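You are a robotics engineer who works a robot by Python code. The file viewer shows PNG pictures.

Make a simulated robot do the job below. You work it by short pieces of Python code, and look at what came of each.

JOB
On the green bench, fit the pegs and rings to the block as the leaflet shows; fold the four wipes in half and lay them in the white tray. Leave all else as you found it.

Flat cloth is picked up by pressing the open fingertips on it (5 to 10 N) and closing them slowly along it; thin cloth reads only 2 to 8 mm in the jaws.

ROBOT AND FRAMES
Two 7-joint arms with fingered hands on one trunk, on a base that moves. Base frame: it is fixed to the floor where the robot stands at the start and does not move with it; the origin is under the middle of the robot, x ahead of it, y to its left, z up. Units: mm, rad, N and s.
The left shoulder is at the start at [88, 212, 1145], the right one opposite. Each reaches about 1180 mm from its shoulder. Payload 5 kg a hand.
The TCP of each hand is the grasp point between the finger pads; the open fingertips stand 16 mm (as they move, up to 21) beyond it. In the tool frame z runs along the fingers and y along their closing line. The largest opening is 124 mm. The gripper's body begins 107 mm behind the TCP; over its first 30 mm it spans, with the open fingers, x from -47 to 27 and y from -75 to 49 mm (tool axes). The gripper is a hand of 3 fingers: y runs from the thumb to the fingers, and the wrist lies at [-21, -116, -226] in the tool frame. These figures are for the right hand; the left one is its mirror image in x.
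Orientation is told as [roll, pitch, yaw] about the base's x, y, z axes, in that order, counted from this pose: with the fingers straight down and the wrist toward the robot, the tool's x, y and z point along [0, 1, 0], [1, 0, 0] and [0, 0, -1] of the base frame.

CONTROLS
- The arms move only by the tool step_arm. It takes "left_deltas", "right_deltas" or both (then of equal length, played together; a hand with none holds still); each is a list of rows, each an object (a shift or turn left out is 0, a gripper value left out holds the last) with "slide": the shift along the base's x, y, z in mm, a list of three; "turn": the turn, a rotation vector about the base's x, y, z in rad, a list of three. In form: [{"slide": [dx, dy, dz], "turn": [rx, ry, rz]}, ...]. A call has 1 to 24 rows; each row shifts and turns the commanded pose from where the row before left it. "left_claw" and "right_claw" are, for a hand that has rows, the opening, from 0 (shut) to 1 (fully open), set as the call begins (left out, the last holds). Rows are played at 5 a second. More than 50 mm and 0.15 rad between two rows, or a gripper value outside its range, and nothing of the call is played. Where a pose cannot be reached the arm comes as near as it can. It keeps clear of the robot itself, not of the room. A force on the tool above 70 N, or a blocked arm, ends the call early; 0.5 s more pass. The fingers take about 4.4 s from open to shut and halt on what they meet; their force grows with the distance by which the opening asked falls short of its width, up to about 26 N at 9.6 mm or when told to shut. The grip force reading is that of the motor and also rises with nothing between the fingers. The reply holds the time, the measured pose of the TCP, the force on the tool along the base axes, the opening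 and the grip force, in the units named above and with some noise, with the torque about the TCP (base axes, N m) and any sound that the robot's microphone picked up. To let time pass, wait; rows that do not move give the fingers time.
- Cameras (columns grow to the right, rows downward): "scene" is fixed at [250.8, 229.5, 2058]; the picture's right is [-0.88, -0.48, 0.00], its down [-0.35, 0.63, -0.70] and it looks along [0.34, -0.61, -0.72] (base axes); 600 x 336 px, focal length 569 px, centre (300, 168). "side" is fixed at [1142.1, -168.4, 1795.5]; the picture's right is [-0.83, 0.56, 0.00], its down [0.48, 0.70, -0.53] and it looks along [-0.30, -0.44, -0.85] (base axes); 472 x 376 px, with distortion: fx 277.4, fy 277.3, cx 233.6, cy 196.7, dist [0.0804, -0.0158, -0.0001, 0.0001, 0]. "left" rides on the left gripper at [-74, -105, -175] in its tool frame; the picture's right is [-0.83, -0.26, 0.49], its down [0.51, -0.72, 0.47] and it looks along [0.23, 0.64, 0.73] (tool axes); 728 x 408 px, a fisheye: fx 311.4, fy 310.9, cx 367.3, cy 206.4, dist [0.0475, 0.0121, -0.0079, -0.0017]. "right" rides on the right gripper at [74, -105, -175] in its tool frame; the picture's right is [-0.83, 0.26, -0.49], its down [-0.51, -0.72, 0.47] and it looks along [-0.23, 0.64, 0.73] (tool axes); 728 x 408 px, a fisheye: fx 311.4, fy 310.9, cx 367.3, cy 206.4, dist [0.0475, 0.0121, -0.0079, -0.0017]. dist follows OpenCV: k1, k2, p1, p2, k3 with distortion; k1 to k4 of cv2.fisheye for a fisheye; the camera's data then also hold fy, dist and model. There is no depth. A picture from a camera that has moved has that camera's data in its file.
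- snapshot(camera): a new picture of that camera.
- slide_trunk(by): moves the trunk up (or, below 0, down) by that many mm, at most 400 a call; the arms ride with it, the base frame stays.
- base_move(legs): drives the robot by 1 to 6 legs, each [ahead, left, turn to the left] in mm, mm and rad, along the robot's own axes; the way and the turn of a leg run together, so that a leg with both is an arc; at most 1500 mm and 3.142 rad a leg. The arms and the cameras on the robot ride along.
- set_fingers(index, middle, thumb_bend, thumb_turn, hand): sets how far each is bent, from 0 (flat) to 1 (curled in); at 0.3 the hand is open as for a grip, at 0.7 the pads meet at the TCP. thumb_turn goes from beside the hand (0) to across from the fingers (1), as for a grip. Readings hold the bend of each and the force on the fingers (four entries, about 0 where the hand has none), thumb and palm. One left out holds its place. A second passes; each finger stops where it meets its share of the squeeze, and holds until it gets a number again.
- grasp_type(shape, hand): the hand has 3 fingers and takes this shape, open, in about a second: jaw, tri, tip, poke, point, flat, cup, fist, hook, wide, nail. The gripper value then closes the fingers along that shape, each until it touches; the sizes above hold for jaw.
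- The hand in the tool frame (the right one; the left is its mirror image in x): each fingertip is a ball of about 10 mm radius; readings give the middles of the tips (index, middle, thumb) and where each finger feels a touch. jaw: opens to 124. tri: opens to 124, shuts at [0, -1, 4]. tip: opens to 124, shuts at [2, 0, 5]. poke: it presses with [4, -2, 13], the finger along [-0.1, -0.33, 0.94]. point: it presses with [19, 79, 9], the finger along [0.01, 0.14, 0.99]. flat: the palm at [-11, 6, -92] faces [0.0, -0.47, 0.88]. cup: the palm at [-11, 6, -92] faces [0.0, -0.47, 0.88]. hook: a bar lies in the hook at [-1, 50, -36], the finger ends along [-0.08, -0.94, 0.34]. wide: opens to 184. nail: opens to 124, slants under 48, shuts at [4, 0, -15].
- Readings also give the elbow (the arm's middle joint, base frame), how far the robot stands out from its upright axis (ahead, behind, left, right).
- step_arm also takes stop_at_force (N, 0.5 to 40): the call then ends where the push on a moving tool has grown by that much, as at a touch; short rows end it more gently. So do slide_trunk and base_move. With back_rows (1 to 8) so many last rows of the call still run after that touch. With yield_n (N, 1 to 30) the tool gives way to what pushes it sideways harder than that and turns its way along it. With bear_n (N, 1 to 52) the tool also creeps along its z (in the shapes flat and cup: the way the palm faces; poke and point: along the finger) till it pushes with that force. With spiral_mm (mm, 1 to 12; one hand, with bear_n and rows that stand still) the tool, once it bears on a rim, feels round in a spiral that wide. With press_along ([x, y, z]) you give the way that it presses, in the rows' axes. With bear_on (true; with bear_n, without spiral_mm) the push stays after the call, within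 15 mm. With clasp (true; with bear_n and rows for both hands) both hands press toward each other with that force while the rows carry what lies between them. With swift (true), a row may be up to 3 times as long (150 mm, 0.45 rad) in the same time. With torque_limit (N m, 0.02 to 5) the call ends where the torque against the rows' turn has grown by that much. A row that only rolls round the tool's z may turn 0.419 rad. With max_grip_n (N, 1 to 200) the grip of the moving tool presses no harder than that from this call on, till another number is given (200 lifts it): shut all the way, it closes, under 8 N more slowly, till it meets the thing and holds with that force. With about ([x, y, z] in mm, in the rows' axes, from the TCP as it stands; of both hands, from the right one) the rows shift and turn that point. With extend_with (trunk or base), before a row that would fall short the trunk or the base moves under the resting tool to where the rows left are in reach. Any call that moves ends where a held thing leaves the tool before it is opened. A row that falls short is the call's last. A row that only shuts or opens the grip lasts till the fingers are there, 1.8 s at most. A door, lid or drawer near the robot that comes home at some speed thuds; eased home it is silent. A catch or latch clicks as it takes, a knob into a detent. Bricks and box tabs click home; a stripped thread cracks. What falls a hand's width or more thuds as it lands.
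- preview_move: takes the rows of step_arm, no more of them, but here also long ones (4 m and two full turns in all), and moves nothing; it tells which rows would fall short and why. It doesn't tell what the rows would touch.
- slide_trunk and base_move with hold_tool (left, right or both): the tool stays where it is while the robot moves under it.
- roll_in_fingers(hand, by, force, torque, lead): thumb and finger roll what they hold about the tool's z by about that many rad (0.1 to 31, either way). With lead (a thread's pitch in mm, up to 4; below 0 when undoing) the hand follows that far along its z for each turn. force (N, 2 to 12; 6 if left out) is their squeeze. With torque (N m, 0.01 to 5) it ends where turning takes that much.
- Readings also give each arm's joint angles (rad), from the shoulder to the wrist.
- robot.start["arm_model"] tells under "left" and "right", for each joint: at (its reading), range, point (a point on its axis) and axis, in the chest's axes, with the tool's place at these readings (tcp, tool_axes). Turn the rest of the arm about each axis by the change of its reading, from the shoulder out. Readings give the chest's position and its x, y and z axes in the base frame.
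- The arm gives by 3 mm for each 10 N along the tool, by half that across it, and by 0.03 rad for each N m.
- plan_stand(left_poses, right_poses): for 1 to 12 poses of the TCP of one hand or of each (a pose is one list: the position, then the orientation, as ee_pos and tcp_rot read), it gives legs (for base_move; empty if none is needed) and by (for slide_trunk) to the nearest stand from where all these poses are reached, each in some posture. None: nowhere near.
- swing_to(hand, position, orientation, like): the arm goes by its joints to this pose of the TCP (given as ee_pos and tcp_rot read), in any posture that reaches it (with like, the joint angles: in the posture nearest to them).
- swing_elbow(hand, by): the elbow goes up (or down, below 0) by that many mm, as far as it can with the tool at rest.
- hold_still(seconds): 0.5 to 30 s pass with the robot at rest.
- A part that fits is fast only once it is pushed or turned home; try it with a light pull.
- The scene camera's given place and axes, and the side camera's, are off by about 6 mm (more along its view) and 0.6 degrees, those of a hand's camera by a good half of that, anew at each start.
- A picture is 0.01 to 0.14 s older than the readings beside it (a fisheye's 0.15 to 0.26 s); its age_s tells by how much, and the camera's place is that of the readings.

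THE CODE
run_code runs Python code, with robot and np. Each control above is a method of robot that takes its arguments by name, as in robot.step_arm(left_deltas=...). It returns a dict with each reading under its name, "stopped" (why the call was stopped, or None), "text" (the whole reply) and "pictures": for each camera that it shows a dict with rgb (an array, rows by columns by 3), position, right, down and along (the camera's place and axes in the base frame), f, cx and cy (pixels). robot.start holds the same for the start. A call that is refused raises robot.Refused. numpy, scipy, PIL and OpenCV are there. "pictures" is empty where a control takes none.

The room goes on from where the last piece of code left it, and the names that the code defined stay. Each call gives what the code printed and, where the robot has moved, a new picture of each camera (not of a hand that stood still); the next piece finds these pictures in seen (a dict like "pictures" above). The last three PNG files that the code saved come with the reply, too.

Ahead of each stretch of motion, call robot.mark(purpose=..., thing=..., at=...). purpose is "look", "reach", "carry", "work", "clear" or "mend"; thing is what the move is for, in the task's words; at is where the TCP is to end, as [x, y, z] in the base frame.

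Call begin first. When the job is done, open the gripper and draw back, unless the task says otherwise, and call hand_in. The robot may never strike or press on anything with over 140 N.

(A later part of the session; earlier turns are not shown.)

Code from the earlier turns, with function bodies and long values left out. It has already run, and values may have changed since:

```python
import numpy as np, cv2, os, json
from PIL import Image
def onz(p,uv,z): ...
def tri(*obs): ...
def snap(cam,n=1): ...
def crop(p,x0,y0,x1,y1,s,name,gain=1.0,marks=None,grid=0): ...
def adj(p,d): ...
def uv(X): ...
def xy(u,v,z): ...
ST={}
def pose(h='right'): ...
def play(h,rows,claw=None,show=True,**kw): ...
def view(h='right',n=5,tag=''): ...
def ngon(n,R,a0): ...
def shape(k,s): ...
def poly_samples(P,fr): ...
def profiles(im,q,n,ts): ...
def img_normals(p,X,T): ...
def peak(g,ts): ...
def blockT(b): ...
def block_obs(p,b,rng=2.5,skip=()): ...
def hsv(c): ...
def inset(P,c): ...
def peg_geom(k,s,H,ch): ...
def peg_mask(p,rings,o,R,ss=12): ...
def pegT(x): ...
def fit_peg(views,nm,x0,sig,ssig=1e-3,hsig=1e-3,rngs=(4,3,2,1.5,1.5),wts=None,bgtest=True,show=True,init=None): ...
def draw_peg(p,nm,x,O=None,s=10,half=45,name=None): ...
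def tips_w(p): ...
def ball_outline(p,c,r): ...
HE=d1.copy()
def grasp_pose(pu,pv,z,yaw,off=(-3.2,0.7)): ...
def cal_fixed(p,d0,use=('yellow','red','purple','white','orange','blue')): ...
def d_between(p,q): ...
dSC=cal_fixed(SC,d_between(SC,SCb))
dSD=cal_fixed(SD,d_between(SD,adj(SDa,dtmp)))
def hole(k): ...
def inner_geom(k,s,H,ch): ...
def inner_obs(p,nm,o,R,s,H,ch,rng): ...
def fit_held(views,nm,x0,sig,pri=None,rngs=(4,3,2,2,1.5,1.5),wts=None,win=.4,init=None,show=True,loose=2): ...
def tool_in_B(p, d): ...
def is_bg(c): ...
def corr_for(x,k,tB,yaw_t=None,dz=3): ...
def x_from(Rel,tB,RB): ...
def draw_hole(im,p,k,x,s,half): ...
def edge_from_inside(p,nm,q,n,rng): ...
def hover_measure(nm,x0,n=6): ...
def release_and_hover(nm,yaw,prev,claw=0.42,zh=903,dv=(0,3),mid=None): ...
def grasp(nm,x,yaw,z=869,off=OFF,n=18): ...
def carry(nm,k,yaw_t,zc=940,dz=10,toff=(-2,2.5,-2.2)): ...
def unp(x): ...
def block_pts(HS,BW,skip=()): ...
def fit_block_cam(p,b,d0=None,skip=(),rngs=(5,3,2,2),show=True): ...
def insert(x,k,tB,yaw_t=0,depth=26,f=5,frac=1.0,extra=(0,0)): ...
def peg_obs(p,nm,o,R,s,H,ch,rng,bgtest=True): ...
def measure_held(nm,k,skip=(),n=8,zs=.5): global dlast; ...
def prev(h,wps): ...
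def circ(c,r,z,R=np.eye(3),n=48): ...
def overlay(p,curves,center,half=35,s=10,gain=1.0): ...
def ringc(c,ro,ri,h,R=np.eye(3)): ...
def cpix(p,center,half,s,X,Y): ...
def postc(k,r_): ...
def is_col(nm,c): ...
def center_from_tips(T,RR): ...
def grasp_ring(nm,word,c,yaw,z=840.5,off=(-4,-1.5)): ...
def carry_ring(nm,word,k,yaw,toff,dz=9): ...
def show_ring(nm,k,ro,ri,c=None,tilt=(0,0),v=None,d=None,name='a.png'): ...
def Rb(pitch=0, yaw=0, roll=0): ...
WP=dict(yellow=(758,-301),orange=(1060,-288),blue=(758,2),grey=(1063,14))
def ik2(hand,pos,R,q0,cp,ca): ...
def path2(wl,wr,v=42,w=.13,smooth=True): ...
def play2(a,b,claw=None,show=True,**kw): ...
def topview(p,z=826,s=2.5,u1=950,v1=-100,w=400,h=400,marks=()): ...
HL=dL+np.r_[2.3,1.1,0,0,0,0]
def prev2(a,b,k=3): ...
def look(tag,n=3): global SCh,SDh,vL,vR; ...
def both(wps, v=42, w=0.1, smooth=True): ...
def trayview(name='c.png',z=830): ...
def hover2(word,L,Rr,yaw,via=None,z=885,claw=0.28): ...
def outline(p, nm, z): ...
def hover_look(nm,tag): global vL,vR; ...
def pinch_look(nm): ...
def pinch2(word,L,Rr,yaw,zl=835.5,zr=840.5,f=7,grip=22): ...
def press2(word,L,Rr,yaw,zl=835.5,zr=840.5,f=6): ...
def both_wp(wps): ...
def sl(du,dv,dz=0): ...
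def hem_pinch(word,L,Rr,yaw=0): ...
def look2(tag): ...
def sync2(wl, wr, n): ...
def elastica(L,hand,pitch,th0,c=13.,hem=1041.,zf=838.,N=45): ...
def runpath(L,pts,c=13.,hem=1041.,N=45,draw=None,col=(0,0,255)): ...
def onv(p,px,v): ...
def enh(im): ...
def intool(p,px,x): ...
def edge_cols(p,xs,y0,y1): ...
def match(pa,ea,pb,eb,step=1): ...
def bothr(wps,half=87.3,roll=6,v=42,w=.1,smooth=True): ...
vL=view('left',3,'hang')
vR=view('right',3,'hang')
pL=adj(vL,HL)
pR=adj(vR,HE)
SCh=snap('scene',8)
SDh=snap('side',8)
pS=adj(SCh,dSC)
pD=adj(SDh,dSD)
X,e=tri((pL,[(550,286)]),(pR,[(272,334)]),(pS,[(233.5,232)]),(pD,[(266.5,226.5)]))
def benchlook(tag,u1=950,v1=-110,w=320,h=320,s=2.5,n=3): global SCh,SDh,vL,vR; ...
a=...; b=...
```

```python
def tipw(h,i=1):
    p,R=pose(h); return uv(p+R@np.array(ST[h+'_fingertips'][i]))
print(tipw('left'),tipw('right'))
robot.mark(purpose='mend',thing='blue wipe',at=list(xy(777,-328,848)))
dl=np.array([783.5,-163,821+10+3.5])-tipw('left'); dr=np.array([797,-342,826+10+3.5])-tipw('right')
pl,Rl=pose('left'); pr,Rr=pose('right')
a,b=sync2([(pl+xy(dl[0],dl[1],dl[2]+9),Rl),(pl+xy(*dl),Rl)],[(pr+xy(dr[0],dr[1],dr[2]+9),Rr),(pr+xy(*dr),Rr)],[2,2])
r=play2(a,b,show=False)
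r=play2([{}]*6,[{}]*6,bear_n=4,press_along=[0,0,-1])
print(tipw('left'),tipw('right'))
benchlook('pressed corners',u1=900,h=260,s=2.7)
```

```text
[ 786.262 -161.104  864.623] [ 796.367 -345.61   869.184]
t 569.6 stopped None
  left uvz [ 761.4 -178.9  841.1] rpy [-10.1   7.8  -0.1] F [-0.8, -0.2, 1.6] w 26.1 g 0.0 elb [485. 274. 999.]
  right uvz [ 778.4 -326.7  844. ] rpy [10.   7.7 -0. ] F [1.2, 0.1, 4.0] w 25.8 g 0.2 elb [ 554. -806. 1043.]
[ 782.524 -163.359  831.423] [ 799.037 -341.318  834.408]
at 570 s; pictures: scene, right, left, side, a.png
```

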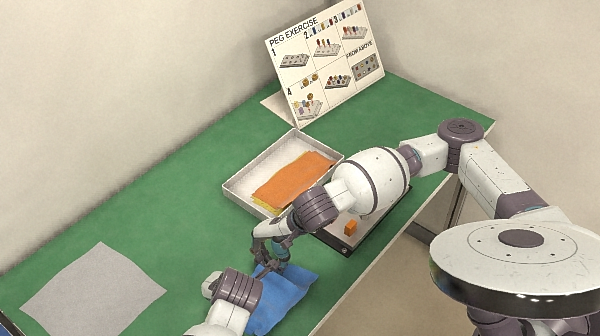

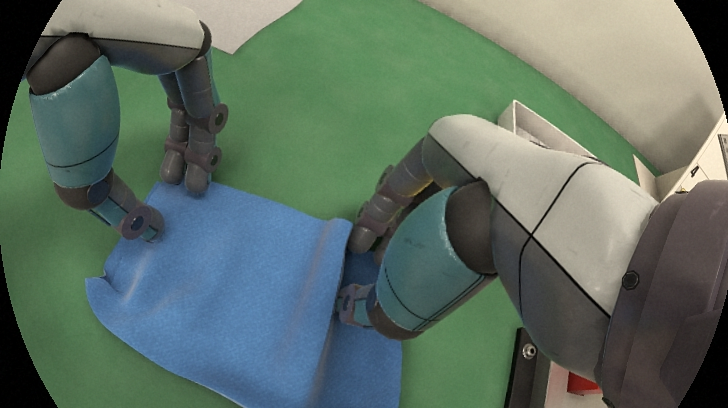

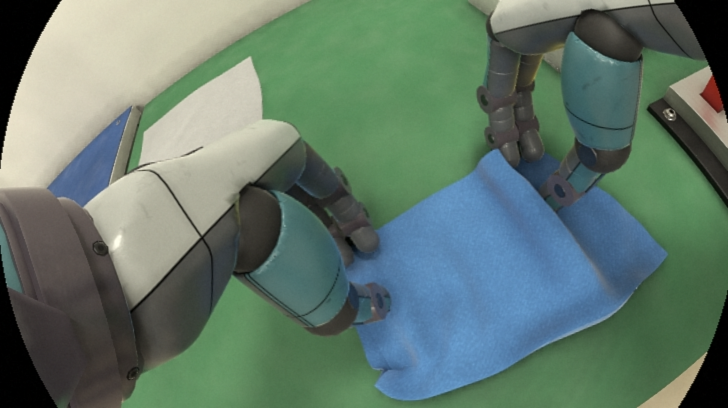

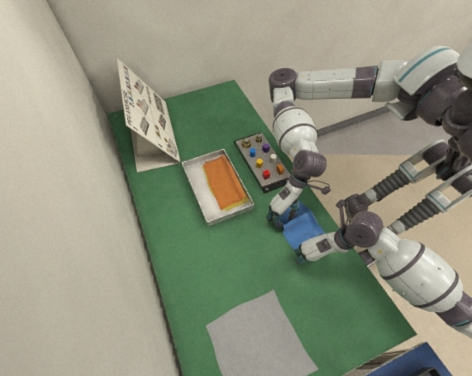

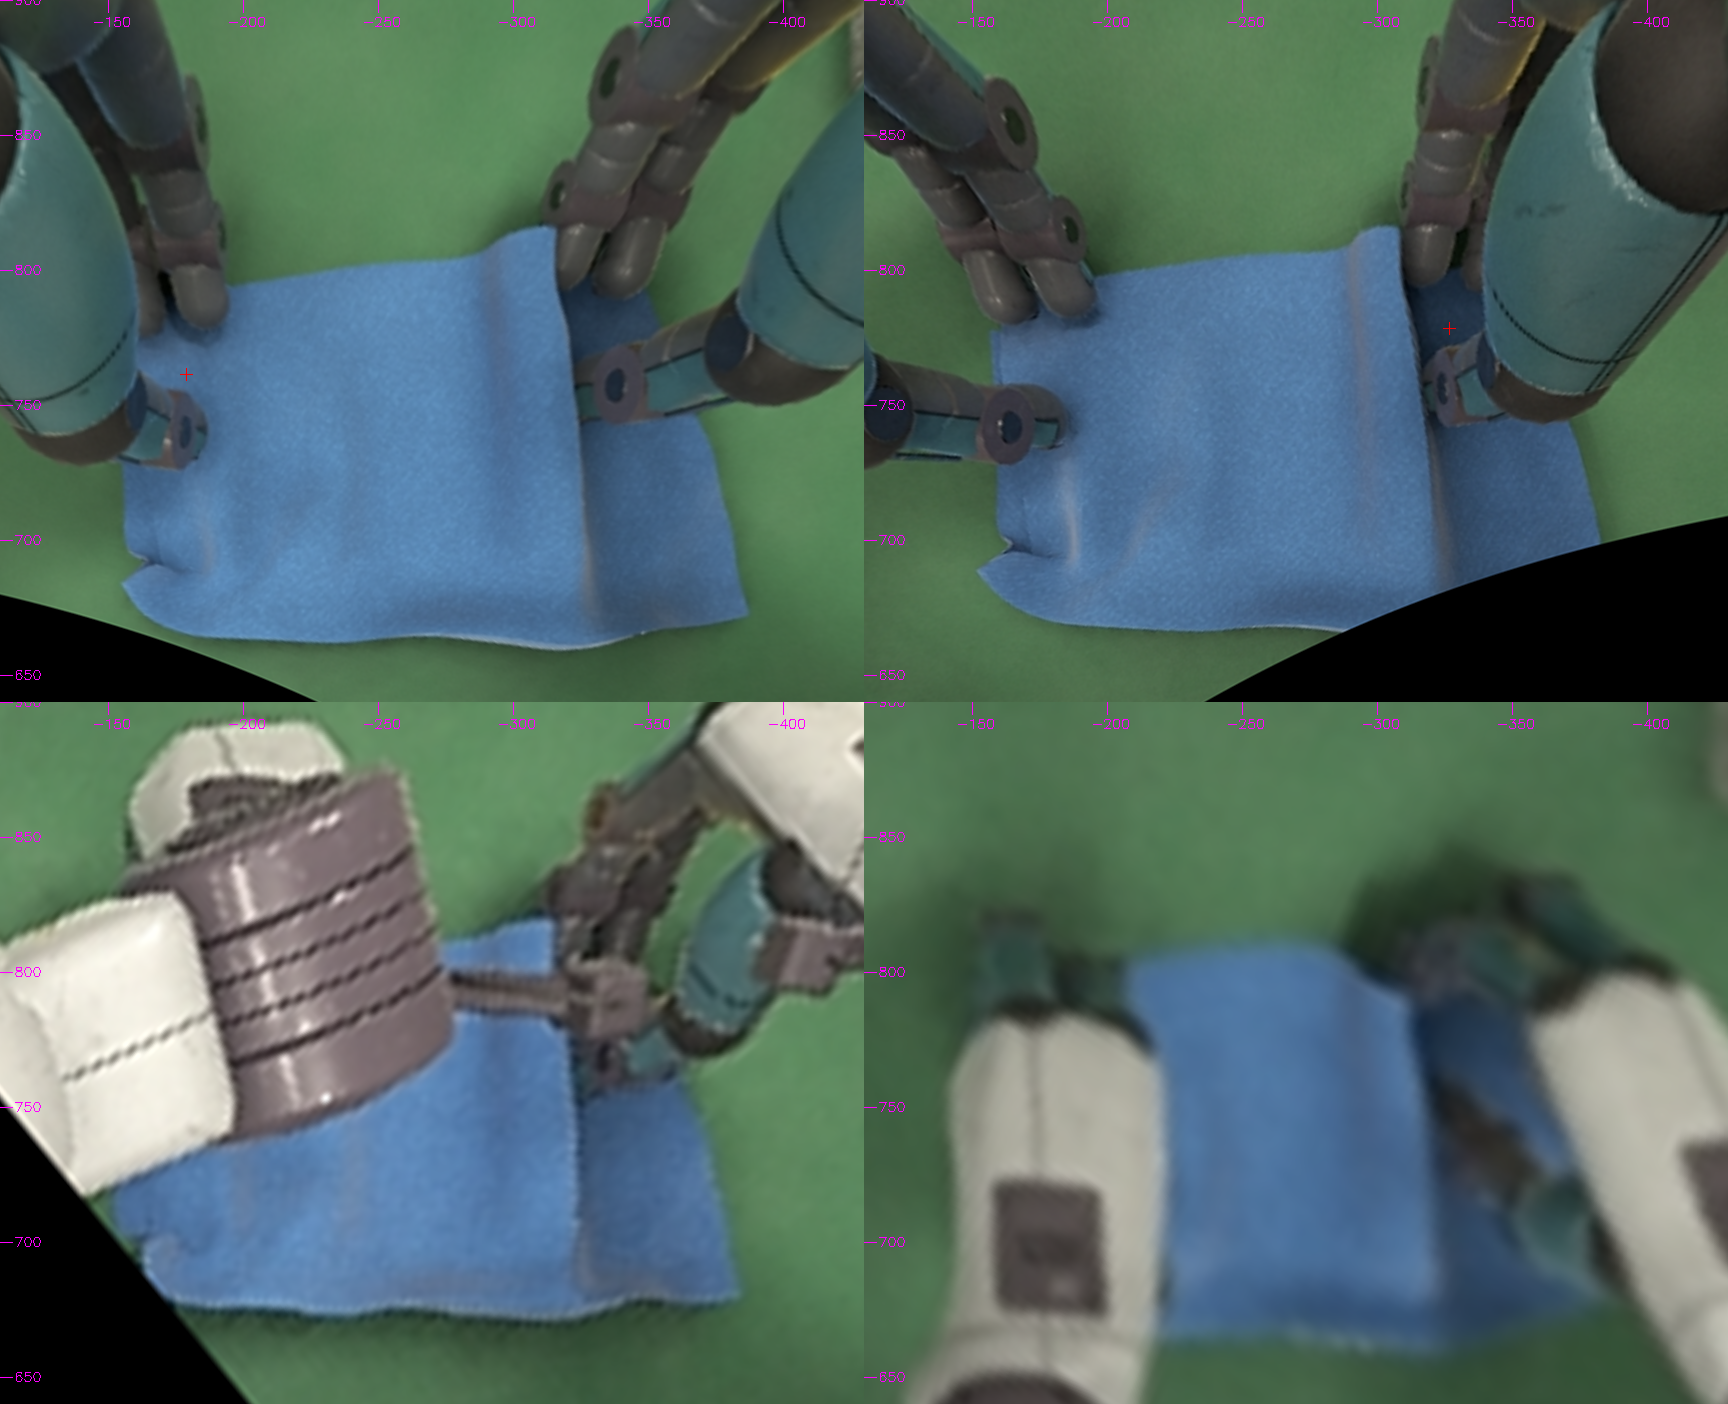

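```python
robot.mark(purpose='mend',thing='blue wipe',at=list(xy(823,-358,845)))
r=play2([{}]*4,[{}]*4,bear_n=5,press_along=[0,0,-1])
a=[dict(slide=sl(4,2.5))]*4+[dict(slide=sl(9,.6))]*5
b=[dict(slide=sl(1,-7))]*4+[dict(slide=sl(8,-.8))]*5
r=play2(a,b,bear_n=5,press_along=[0,0,-1])
print(tipw('left'),tipw('right'))
benchlook('drag 1',u1=900,h=260,s=2.7)
```

```text
t 570.9 stopped None
  left uvz [ 761.5 -177.9  840.2] rpy [-9.9  7.6 -0.1] F [0.3, 1.1, 5.2] w 26.1 g 0.1 elb [483. 274. 998.]
  right uvz [ 778.3 -326.7  844.8] rpy [10.   7.6 -0. ] F [1.1, -0.3, 4.7] w 25.2 g 0.0 elb [ 554. -806. 1043.]
t 573.2 stopped None
  left uvz [ 821.1 -165.6  841.4] rpy [-9.9  7.8 -0. ] F [-2.9, 0.3, 5.0] w 26.1 g 0.1 elb [500. 260. 998.]
  right uvz [ 819.4 -357.9  844. ] rpy [10.   7.9 -0. ] F [-3.2, 0.8, 4.9] w 25.5 g 0.1 elb [ 545. -817. 1044.]
[ 842.604 -150.981  831.27 ] [ 840.005 -371.252  834.243]
at 573 s; pictures: scene, right, left, side, a.png
```

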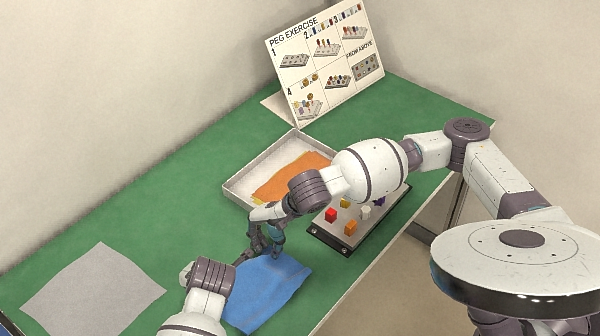

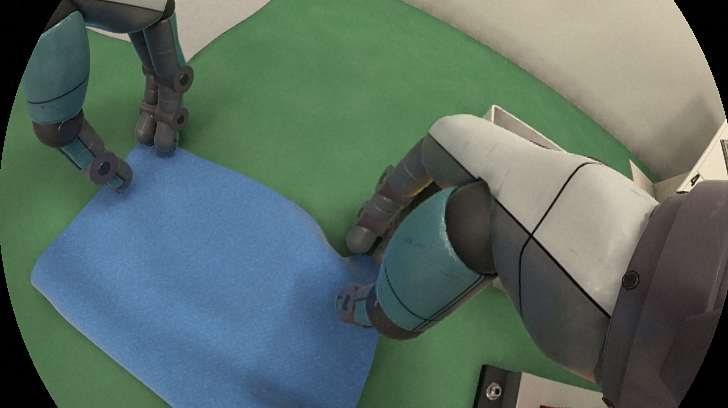

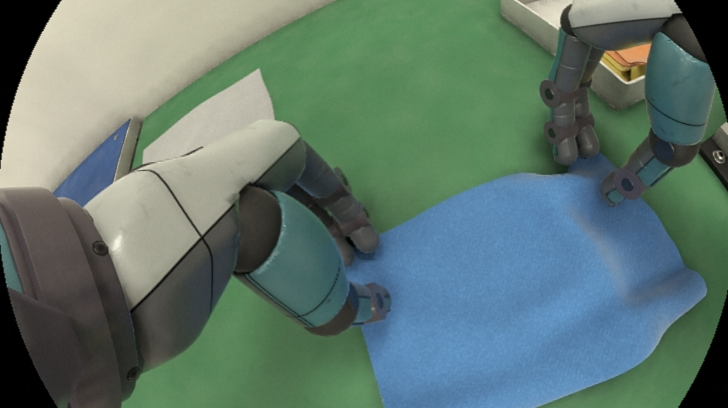

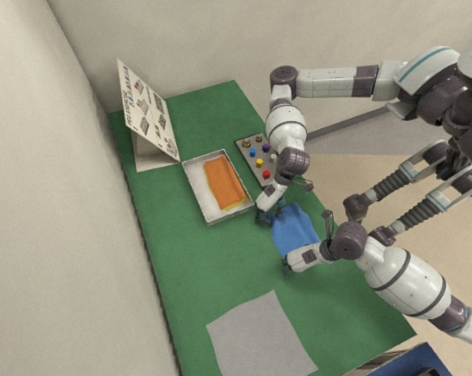

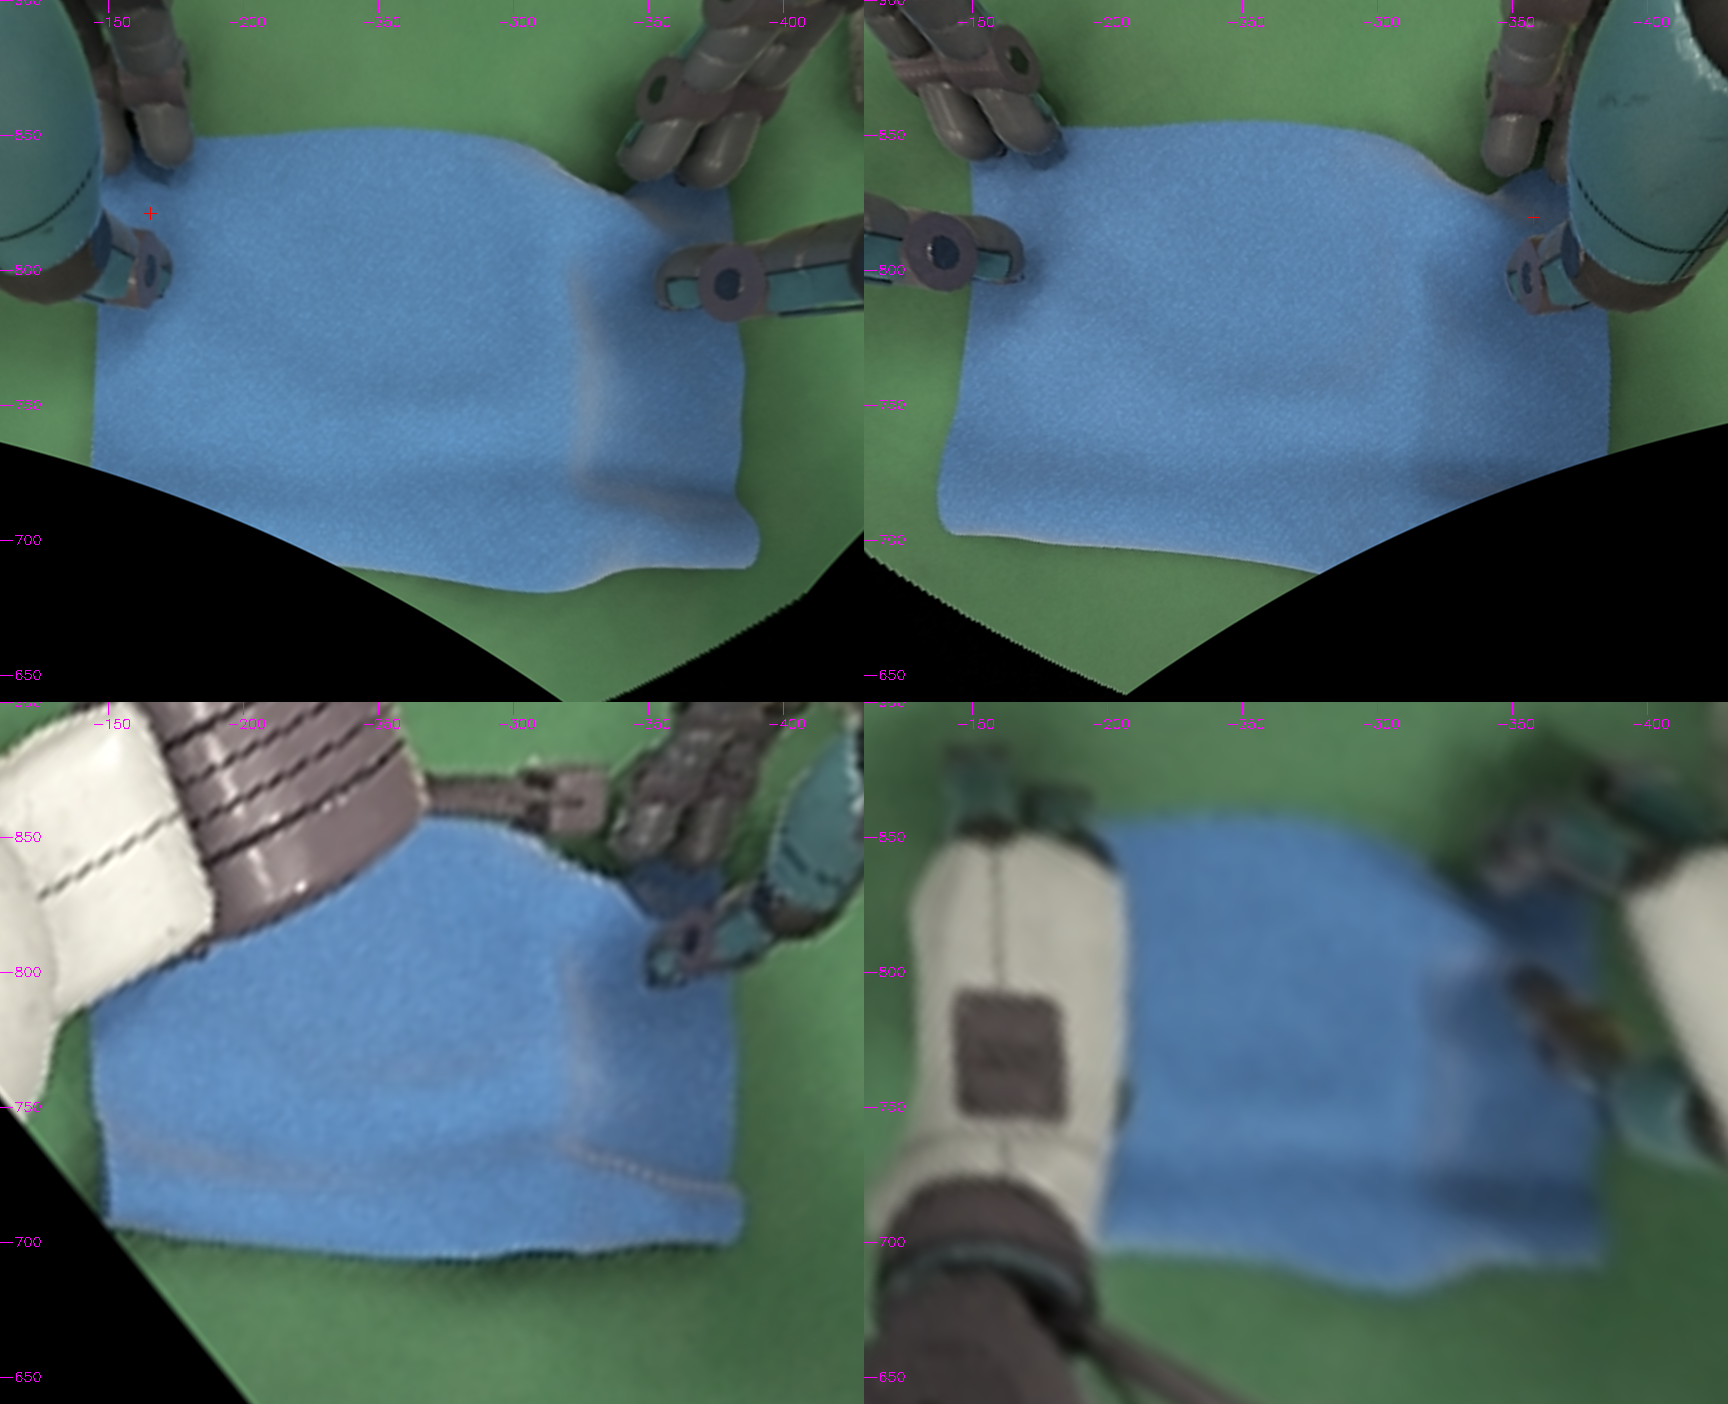

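```python
robot.mark(purpose='mend',thing='blue wipe',at=list(xy(1065,-364,845)))
a=[dict(slide=sl(8,0))]+[dict(slide=sl(13,0))]*18+[dict(slide=sl(5,0))]
b=[dict(slide=sl(9,-2))]+[dict(slide=sl(13,-2))]*2+[dict(slide=sl(13,0))]*16+[dict(slide=sl(6,0))]
prev2(a,b)
r=play2(a,b,bear_n=5,press_along=[0,0,-1])
print(tipw('left'),tipw('right'))
benchlook('drag 2',u1=1130,h=340,s=2.4)
```

```text
20 every row is in reach
left fingertips at the last pose, as now bent (base frame): [[1037.0, -379.0, 832.0], [1041.0, -356.0, 828.0], [994.0, -362.0, 838.0]]
right fingertips at the last pose, as now bent (base frame): [[1004.0, -558.0, 835.0], [998.0, -580.0, 832.0], [957.0, -557.0, 841.0]]
t 577.7 stopped None
  left uvz [1069.2 -166.   840.5] rpy [-9.8  7.9  0.1] F [-2.8, -0.6, 4.7] w 26.4 g 0.0 elb [ 610.  120. 1007.]
  right uvz [1069.6 -364.3  845.8] rpy [9.9 7.8 0.1] F [-2.2, 1.3, 3.8] w 26.1 g 0.0 elb [ 629. -684. 1045.]
[1090.72  -151.405  830.356] [1090.981 -378.141  835.51 ]
at 578 s; pictures: scene, right, left, side, a.png
```

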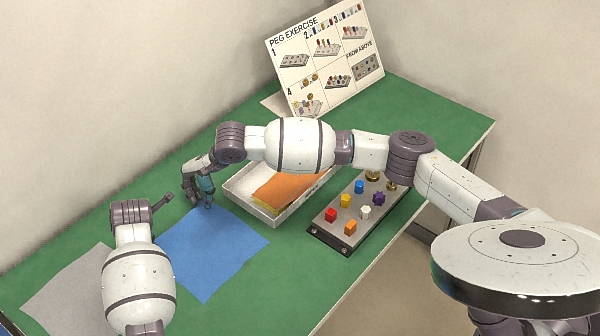

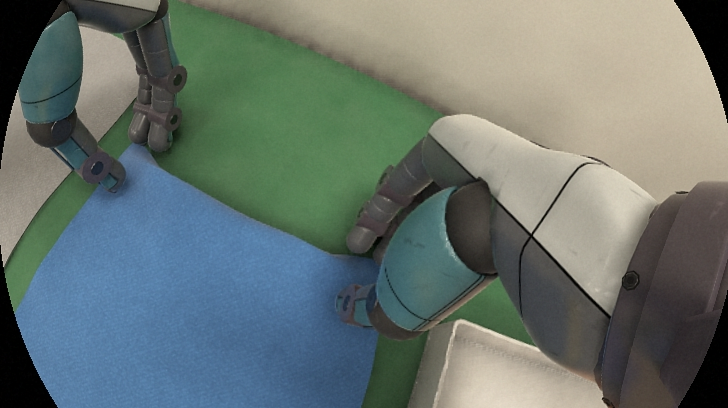

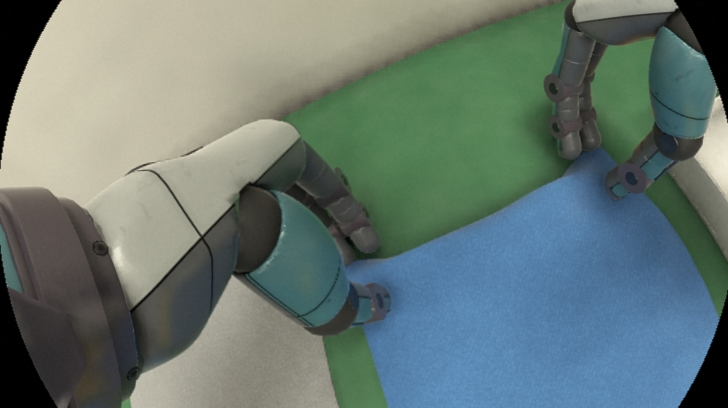

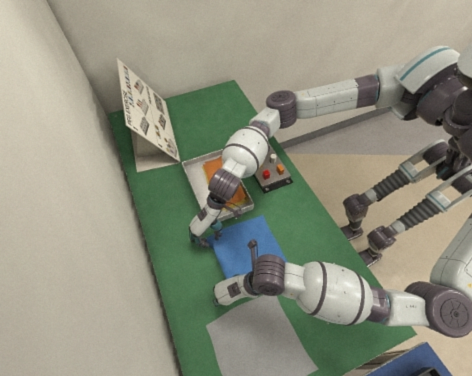

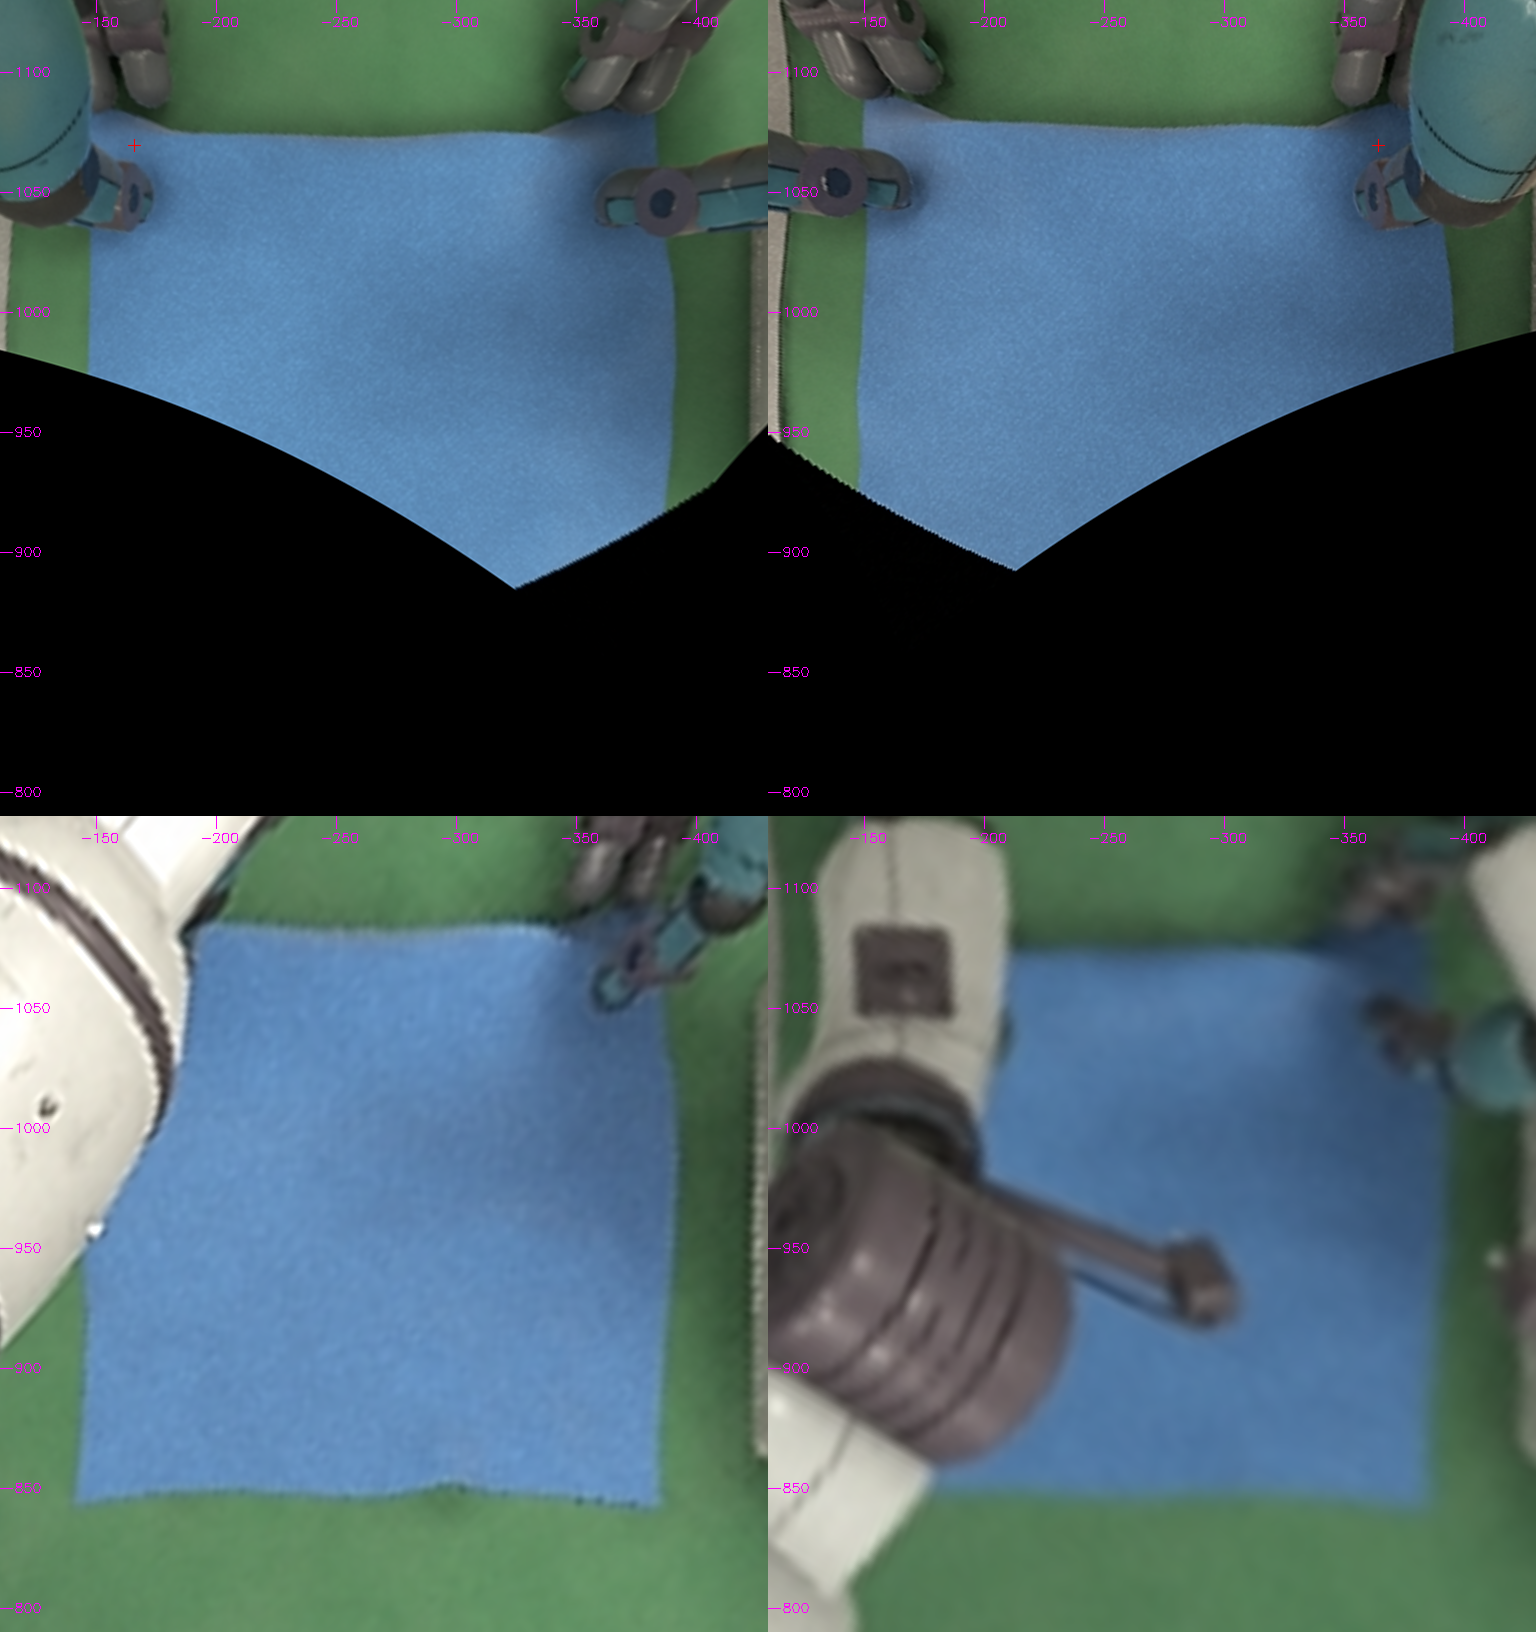

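```python
WP['blue']=(968,-268)
robot.mark(purpose='reach',thing='blue wipe',at=list(xy(967,-371,842)))
pl,pr=uv(pose('left')[0]),uv(pose('right')[0])
a,b=sync2([(xy(pl[0],pl[1],pl[2]+12),Rb(8,0,-10)),(xy(pl[0]-12,pl[1],885),Rb(6,0,-7)),(xy(990,-167,905),Rb(1,0,-1)),(xy(966,-167,893),Rb(0))],
          [(xy(pr[0],pr[1],pr[2]+12),Rb(8,0,10)),(xy(pr[0]-12,pr[1],889),Rb(6,0,7)),(xy(990,-371,909),Rb(1,0,1)),(xy(967,-371,897),Rb(0))],[2,2,3,2])
r=play2(a[:3],b[:3],show=False)
r=play2(a[3:],b[3:],claw=0.33)
benchlook('hover blue',u1=1120,h=320,s=2.5,n=4)
```

```text
t 580.9 stopped None
  left uvz [ 967.  -166.5  890.9] rpy [-0.3  0.1  0.1] F [-0.5, -1.1, 1.7] w 40.5 g 0.0 elb [ 574.  186. 1017.]
  right uvz [ 968.5 -371.1  894.3] rpy [ 0.2 -0.1 -0.4] F [-0.1, 0.2, 0.4] w 39.0 g 0.1 elb [ 599. -752. 1066.]
at 581 s; pictures: scene, right, left, side, a.png
```

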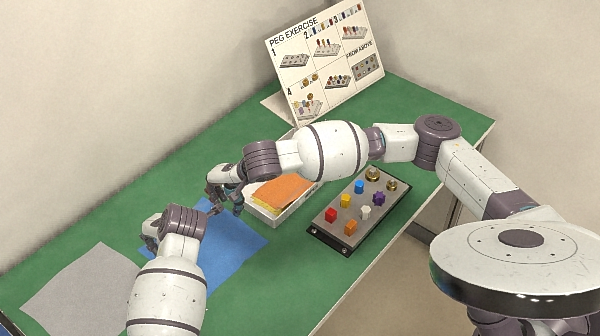

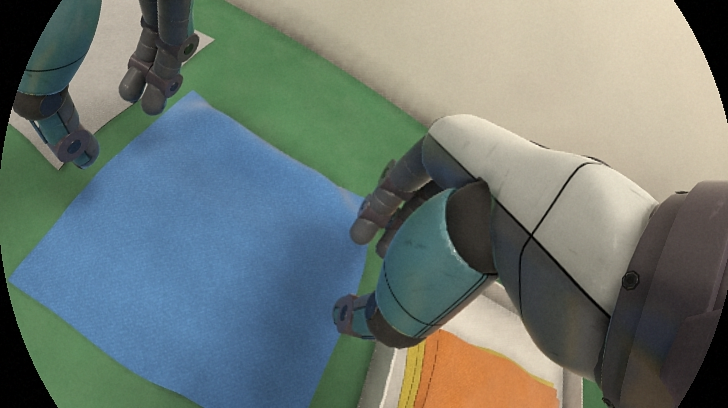

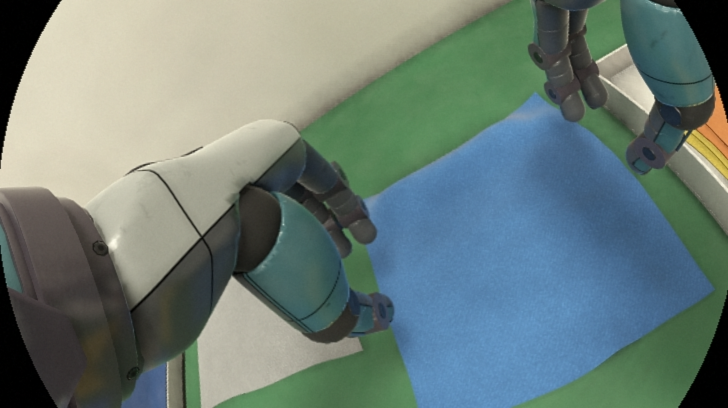

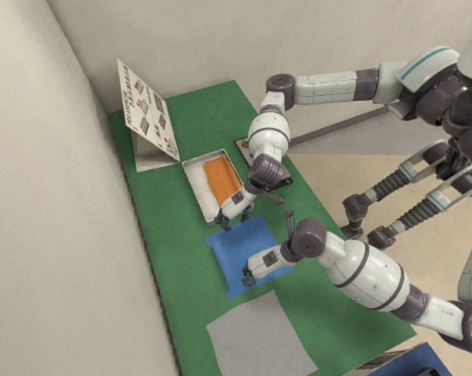

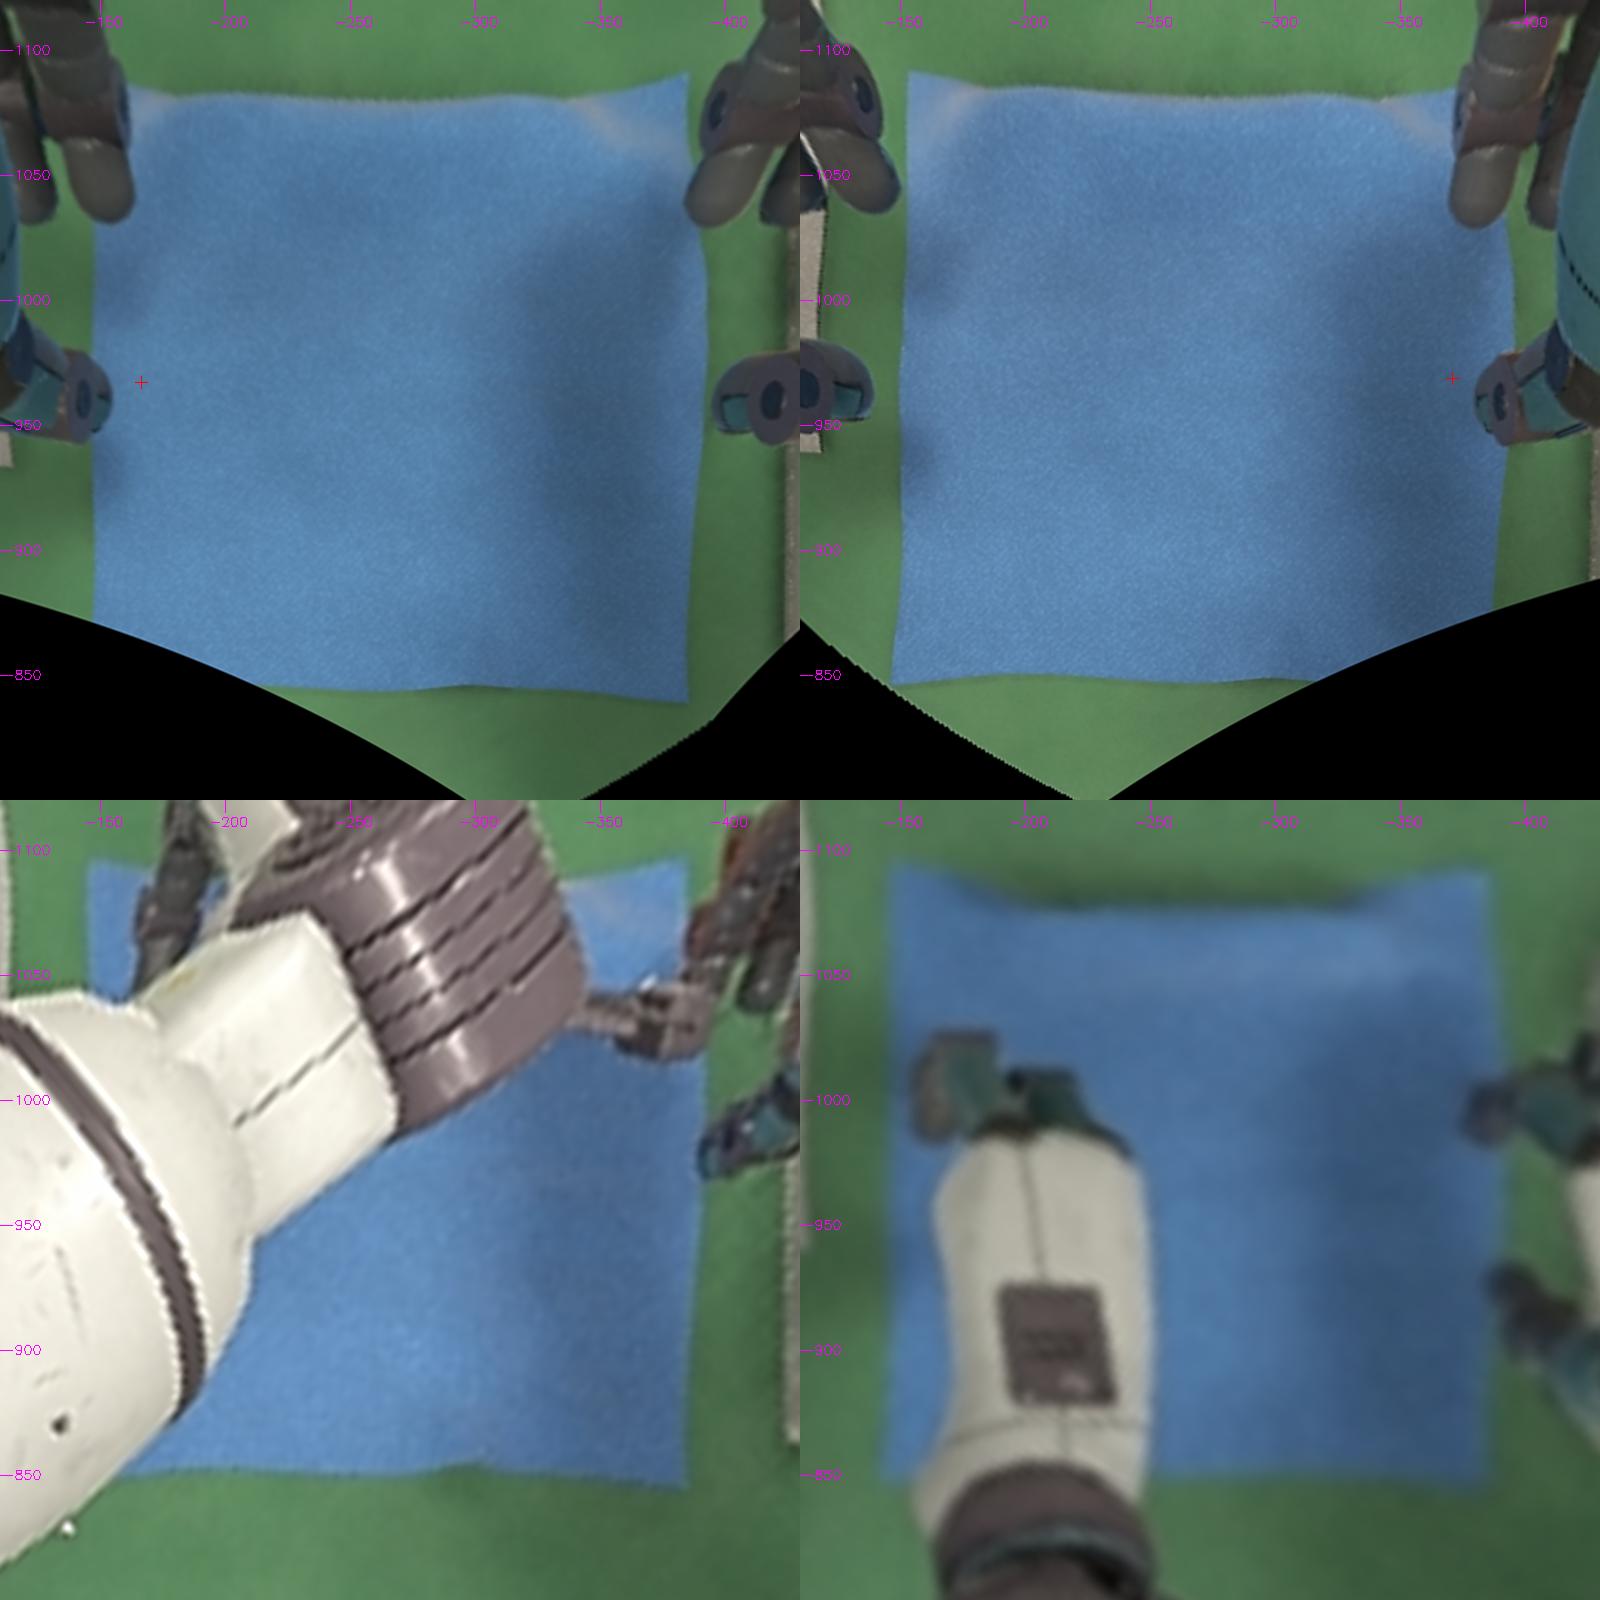

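```python
r=pinch2('blue wipe',(964.5,-168),(968.5,-374),0,f=6.5)
benchlook('pinch blue',u1=1120,h=320,s=2.5,n=4)
Image.fromarray(np.vstack([np.hstack([crop(vL,320,200,440,320,6,None,gain=1.3),crop(vL,520,70,640,190,6,None,gain=1.3)]),np.hstack([crop(vR,70,65,190,185,6,None,gain=1.3),crop(vR,290,190,410,310,6,None,gain=1.3)])])).save('b.png')
```

```text
t 584.2 stopped None
  left uvz [ 964.  -168.   835.7] rpy [ 0.3 -0.1 -0.1] F [0.4, 0.5, 6.4] w 42.3 g 0.1 elb [565. 186. 994.]
  right uvz [ 968.6 -374.4  840.4] rpy [-0.2  0.2  0.1] F [0.8, -0.5, 6.4] w 39.9 g 0.1 elb [ 594. -753. 1043.]
t 589.0 stopped None
  left uvz [ 963.5 -168.2  835.3] rpy [ 0.2 -0.1 -0.1] F [0.1, 0.3, 5.7] w 1.8 g 21.6 elb [564. 186. 993.]
  right uvz [ 967.4 -373.   839.4] rpy [ 0.  -0.1  0.1] F [-1.2, 1.4, 8.3] w 1.2 g 21.8 elb [ 593. -753. 1041.]
[[-7.2, 7.1, 3.2], [15.0, -0.8, 4.1], [-0.5, -11.8, 1.9]]
[[8.2, 11.9, 4.7], [-13.8, -4.5, 2.1], [0.5, -6.1, 1.7]]
at 589 s; pictures: scene, right, left, side, a.png, b.png
```

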